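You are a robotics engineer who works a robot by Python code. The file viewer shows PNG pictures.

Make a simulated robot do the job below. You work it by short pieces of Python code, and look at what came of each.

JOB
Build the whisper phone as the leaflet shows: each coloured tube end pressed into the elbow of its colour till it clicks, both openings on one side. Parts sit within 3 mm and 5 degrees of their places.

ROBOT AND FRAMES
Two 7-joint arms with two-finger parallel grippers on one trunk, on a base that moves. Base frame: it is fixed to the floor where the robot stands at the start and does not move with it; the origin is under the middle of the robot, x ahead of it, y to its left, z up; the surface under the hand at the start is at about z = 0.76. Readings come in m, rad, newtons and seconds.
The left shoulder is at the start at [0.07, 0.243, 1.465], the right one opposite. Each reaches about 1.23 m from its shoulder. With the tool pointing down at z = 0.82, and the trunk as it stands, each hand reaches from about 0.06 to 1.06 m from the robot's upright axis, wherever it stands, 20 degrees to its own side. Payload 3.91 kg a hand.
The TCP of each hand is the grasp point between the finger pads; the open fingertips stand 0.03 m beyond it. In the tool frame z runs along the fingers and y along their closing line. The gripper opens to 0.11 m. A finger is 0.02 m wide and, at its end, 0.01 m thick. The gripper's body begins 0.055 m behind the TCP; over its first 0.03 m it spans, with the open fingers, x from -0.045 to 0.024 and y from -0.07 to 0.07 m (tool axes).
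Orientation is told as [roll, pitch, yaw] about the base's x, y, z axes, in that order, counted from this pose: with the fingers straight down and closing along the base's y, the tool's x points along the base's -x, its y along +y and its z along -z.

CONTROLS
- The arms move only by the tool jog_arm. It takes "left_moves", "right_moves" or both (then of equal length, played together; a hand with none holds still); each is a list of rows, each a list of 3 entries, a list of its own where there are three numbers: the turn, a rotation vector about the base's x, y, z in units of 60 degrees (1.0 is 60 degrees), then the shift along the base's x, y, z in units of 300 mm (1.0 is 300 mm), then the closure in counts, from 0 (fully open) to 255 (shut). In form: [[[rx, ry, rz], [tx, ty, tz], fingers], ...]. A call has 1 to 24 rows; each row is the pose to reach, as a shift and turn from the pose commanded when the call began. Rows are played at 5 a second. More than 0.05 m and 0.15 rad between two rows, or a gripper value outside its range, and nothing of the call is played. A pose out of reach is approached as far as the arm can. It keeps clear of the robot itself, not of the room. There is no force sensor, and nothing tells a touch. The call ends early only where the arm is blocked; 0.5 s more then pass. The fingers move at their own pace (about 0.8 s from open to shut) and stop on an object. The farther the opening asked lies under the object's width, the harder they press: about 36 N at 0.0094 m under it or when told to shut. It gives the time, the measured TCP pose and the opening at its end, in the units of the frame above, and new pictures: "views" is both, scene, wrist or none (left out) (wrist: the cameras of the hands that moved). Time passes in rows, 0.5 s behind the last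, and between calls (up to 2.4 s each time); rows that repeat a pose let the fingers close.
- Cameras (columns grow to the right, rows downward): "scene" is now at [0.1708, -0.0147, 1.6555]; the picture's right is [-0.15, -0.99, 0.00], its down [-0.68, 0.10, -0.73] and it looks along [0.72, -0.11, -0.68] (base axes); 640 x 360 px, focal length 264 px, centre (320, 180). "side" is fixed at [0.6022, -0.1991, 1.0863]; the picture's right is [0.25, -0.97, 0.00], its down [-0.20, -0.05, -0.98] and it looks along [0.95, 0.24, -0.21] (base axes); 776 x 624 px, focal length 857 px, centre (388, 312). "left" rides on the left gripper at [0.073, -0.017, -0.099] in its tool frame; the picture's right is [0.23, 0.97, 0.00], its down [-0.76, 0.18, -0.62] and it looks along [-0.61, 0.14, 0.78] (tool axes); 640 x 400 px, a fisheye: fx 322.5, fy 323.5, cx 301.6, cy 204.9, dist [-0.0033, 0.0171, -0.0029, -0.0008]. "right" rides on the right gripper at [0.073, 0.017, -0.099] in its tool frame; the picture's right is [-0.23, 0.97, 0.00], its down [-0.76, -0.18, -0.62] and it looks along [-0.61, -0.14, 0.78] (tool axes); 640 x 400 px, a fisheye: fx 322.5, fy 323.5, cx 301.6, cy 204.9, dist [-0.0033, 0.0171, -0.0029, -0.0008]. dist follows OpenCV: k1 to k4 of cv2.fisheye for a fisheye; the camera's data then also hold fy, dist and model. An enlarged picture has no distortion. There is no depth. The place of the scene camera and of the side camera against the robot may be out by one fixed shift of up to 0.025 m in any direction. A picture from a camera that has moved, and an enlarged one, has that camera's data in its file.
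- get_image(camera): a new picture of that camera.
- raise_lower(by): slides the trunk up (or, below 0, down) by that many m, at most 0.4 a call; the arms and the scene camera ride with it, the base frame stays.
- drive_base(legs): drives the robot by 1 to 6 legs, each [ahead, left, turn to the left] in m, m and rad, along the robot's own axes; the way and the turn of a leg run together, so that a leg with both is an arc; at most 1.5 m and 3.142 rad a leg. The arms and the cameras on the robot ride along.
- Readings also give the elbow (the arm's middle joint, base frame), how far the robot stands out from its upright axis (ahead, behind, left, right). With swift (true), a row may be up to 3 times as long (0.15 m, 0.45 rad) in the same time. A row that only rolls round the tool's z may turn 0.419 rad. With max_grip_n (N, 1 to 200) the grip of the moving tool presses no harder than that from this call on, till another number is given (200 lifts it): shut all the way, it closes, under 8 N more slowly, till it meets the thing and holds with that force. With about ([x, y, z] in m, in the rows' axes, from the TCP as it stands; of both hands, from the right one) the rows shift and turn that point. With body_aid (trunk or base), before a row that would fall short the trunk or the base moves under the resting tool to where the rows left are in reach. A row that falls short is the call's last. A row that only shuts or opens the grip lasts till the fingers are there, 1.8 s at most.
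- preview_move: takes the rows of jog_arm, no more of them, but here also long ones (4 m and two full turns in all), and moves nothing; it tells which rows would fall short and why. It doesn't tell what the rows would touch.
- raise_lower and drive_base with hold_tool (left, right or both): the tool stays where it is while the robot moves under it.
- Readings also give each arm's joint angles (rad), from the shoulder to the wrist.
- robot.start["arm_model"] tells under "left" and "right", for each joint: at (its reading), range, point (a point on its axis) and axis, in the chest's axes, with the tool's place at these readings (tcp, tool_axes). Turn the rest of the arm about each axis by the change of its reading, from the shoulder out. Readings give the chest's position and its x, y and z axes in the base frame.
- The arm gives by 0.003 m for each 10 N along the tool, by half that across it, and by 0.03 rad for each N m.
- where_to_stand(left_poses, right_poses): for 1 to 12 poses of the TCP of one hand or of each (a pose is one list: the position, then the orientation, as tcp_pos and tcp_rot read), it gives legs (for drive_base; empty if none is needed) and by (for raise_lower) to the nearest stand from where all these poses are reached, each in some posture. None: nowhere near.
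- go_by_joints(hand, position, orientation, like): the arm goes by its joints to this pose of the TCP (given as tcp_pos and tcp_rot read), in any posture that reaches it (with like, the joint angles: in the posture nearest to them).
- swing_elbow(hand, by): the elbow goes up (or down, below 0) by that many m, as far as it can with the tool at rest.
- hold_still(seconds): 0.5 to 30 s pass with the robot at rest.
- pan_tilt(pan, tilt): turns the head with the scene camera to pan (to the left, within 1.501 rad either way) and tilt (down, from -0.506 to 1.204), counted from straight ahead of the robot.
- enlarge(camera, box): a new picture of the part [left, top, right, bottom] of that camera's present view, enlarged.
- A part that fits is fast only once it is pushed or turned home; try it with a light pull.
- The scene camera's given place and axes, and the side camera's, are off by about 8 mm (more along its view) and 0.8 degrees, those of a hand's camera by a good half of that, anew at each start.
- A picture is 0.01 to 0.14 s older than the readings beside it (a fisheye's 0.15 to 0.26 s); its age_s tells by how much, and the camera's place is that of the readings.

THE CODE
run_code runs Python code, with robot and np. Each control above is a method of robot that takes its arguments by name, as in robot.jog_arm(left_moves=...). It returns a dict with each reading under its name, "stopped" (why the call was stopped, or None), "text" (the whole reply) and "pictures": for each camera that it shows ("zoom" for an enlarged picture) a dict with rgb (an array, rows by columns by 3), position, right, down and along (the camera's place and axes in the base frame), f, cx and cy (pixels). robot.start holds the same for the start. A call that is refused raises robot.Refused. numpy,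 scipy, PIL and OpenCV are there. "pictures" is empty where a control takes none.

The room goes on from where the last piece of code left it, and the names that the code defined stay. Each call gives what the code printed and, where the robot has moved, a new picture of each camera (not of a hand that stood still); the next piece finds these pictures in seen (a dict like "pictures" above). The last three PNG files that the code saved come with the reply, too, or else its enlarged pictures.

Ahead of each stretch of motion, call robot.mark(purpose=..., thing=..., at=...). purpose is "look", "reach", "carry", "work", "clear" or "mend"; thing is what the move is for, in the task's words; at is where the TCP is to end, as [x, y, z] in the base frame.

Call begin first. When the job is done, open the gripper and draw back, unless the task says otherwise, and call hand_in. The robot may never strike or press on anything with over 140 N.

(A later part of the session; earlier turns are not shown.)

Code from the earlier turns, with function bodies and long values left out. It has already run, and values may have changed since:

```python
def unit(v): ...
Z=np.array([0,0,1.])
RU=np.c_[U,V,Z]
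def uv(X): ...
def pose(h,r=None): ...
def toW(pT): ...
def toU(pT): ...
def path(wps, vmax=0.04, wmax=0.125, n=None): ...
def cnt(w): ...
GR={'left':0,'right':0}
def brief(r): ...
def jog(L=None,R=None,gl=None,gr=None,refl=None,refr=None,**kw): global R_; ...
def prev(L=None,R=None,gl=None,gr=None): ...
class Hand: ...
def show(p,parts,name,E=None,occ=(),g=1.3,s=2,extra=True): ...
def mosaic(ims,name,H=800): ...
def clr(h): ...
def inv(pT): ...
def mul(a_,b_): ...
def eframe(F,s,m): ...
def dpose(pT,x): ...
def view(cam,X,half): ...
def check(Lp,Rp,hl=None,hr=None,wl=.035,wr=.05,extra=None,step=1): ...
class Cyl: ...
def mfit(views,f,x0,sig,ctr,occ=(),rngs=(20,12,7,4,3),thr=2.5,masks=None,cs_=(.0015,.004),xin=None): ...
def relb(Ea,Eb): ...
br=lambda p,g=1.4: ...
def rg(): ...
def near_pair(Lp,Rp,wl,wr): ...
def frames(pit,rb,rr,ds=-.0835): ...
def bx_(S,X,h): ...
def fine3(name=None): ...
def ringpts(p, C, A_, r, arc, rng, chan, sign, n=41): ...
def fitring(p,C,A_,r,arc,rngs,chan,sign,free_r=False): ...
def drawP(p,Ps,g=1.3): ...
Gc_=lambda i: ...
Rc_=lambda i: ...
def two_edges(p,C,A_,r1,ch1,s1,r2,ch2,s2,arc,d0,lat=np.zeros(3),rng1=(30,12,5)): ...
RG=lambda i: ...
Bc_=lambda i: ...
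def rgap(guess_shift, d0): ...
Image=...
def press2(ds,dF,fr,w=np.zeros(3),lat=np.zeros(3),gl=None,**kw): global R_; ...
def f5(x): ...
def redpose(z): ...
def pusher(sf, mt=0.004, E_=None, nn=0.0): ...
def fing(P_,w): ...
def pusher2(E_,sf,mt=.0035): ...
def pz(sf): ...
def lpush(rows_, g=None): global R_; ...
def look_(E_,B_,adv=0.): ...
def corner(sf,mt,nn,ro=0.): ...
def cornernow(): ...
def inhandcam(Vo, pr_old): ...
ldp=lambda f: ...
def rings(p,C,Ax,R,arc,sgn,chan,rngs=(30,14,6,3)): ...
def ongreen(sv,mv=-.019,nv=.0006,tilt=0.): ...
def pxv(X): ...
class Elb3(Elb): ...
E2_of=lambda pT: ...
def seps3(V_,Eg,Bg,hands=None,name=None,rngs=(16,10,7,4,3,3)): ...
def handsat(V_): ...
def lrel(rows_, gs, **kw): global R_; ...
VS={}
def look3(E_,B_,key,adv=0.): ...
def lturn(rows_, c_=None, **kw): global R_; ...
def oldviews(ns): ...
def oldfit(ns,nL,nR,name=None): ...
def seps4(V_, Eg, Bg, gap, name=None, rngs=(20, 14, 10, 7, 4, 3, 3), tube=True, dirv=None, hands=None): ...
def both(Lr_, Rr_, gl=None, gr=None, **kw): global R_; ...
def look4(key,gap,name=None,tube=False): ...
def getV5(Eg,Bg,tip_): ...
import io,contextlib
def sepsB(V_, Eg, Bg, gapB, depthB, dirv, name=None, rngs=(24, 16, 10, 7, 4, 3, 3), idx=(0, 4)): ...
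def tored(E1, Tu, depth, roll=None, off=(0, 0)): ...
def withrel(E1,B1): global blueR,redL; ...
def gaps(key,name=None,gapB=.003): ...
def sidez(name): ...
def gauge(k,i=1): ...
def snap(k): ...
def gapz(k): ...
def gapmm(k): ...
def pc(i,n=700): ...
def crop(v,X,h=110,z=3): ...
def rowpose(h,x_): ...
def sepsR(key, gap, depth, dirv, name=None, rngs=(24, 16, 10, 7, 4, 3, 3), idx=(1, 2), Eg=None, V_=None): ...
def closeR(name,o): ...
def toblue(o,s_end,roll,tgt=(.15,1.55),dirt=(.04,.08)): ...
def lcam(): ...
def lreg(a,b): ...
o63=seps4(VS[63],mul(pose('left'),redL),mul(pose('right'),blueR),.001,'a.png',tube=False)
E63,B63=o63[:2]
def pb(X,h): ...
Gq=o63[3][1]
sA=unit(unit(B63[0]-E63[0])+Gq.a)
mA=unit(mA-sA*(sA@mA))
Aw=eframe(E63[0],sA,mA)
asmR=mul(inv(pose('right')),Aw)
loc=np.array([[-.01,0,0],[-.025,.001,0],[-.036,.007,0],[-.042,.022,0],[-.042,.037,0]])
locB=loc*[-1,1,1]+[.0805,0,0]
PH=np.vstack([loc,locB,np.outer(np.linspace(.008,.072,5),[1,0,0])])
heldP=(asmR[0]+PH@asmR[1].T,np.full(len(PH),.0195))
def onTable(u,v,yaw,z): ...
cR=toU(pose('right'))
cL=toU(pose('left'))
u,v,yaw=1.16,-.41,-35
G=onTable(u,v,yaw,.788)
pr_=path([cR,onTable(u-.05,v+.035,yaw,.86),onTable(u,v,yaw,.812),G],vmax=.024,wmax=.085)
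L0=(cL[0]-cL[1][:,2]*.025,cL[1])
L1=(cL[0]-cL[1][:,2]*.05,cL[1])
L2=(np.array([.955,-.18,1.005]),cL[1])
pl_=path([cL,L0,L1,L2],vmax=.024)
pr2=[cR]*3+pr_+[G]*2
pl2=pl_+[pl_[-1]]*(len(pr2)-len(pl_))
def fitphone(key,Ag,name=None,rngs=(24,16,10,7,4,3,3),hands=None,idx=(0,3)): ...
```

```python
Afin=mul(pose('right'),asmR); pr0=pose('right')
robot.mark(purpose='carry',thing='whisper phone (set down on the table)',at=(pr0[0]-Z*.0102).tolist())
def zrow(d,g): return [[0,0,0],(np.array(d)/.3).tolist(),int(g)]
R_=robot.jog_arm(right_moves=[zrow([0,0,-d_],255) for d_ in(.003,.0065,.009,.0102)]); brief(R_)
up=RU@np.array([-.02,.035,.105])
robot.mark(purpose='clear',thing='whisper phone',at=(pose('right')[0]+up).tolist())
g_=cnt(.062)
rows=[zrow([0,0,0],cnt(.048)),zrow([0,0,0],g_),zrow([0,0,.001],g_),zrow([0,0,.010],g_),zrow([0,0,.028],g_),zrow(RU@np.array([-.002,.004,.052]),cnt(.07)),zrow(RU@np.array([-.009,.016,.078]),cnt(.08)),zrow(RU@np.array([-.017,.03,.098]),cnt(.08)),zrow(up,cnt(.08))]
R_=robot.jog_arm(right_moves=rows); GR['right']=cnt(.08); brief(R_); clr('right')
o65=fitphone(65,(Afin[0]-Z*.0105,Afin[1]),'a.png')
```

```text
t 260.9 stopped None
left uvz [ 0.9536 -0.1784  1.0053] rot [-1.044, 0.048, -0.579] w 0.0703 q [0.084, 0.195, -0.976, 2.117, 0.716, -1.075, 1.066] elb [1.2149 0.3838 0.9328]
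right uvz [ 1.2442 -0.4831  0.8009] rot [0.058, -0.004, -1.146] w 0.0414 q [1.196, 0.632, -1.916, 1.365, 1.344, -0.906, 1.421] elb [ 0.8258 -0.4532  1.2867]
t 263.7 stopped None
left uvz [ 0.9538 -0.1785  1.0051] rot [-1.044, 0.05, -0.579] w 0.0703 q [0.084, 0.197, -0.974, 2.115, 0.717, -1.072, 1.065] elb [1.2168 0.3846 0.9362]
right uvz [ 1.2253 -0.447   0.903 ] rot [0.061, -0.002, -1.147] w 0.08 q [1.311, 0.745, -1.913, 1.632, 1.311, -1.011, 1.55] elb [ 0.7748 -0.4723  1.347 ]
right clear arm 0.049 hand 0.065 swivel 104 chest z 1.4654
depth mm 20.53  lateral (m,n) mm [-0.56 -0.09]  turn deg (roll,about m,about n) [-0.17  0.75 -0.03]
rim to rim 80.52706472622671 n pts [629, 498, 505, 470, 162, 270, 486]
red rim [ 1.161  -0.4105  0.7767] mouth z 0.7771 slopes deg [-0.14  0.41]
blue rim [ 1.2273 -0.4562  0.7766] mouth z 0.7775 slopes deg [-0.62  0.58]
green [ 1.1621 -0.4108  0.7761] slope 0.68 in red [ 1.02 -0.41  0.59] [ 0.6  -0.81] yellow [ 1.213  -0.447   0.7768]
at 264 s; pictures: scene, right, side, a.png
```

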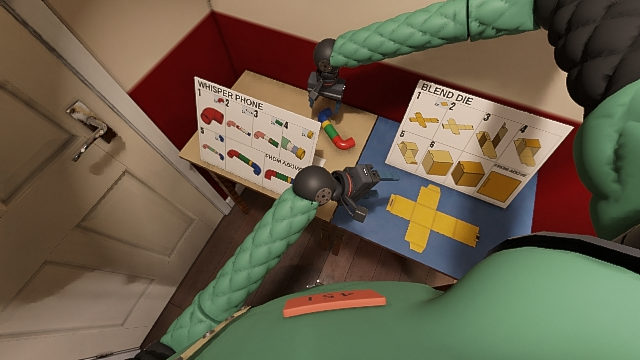

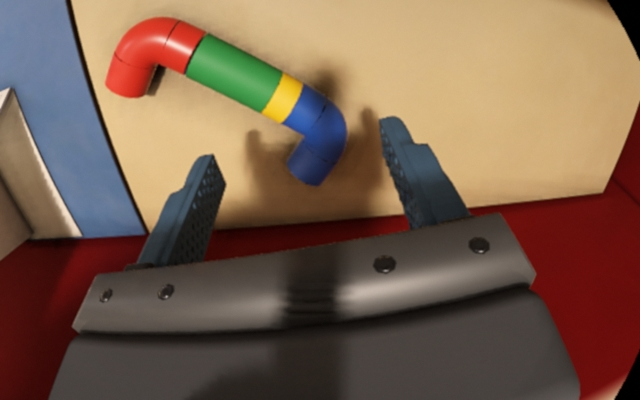

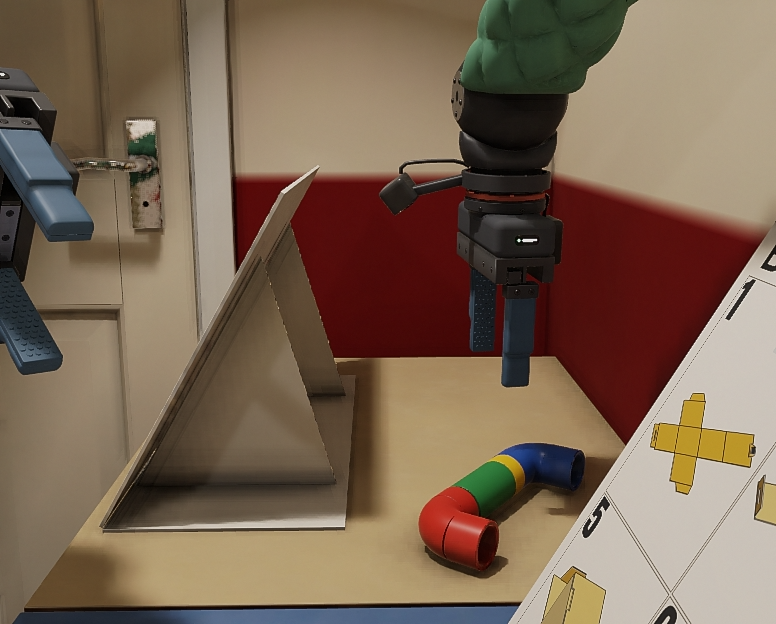

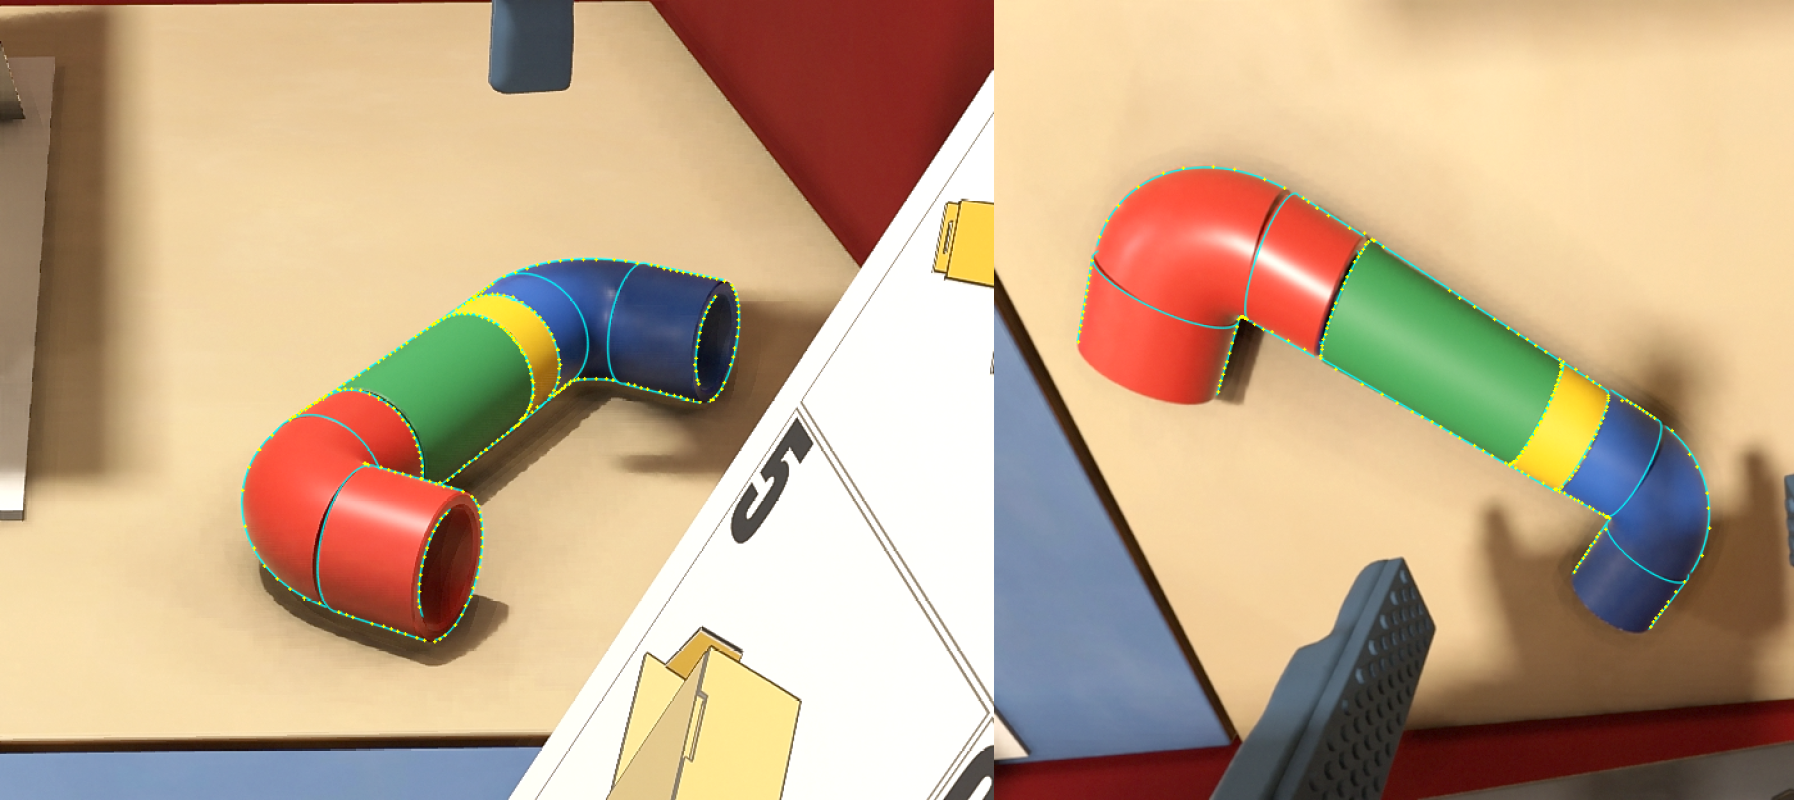

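```python
E65,B65=o65[:2]
mosaic([br(view('right',E65[0],.03),1.1),br(view('right',B65[0],.03),1.1),br(view('side',(E65[0]+B65[0])/2,.075),1.2)],'a.png',560)
st=robot.start['pictures']; print(list(st))
now=robot.get_image(camera='side')['pictures']['side']['rgb']; sc=robot.get_image(camera='scene')['pictures']['scene']['rgb']
mosaic([st['side']['rgb'],now],'b.png',624)
Image.fromarray(np.hstack([st['scene']['rgb'],sc])).save('c.png')
```

```text
['scene', 'right', 'left', 'side']
at 264 s; pictures: a.png, b.png, c.png
```

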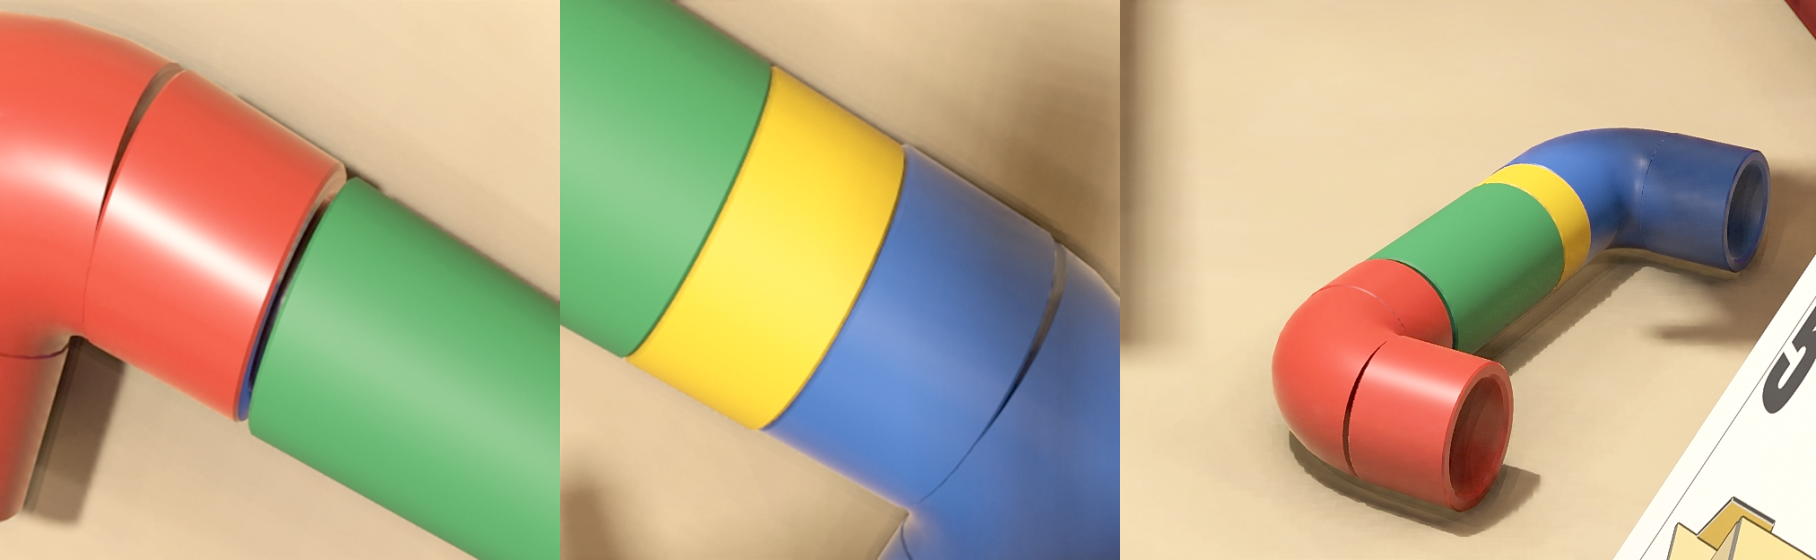

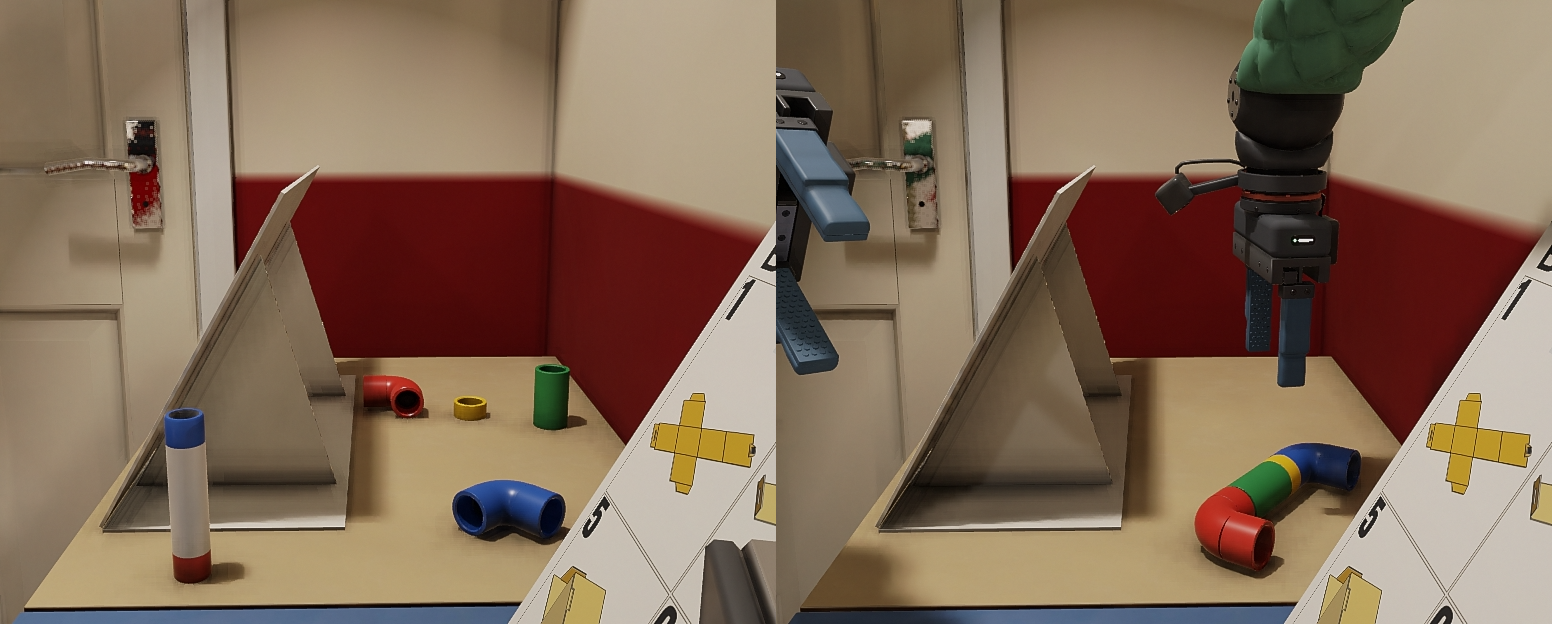

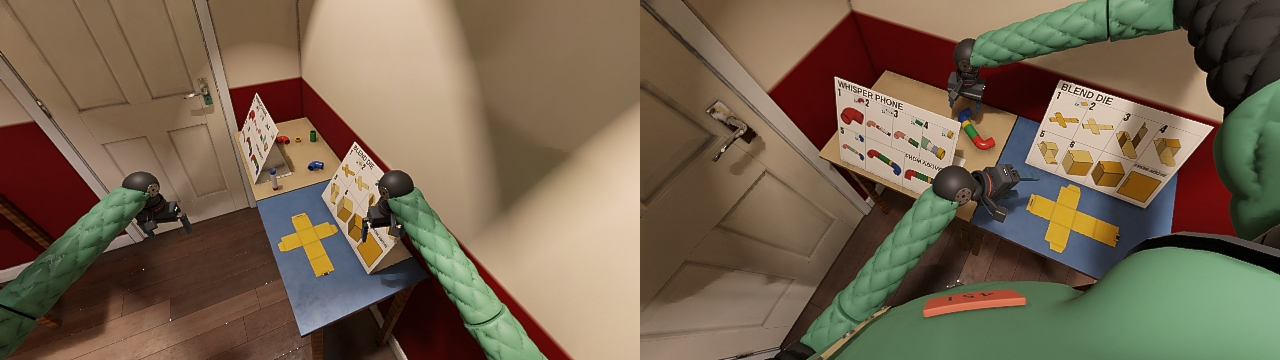

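Request:
hand_in()

```text
Handed in.
```

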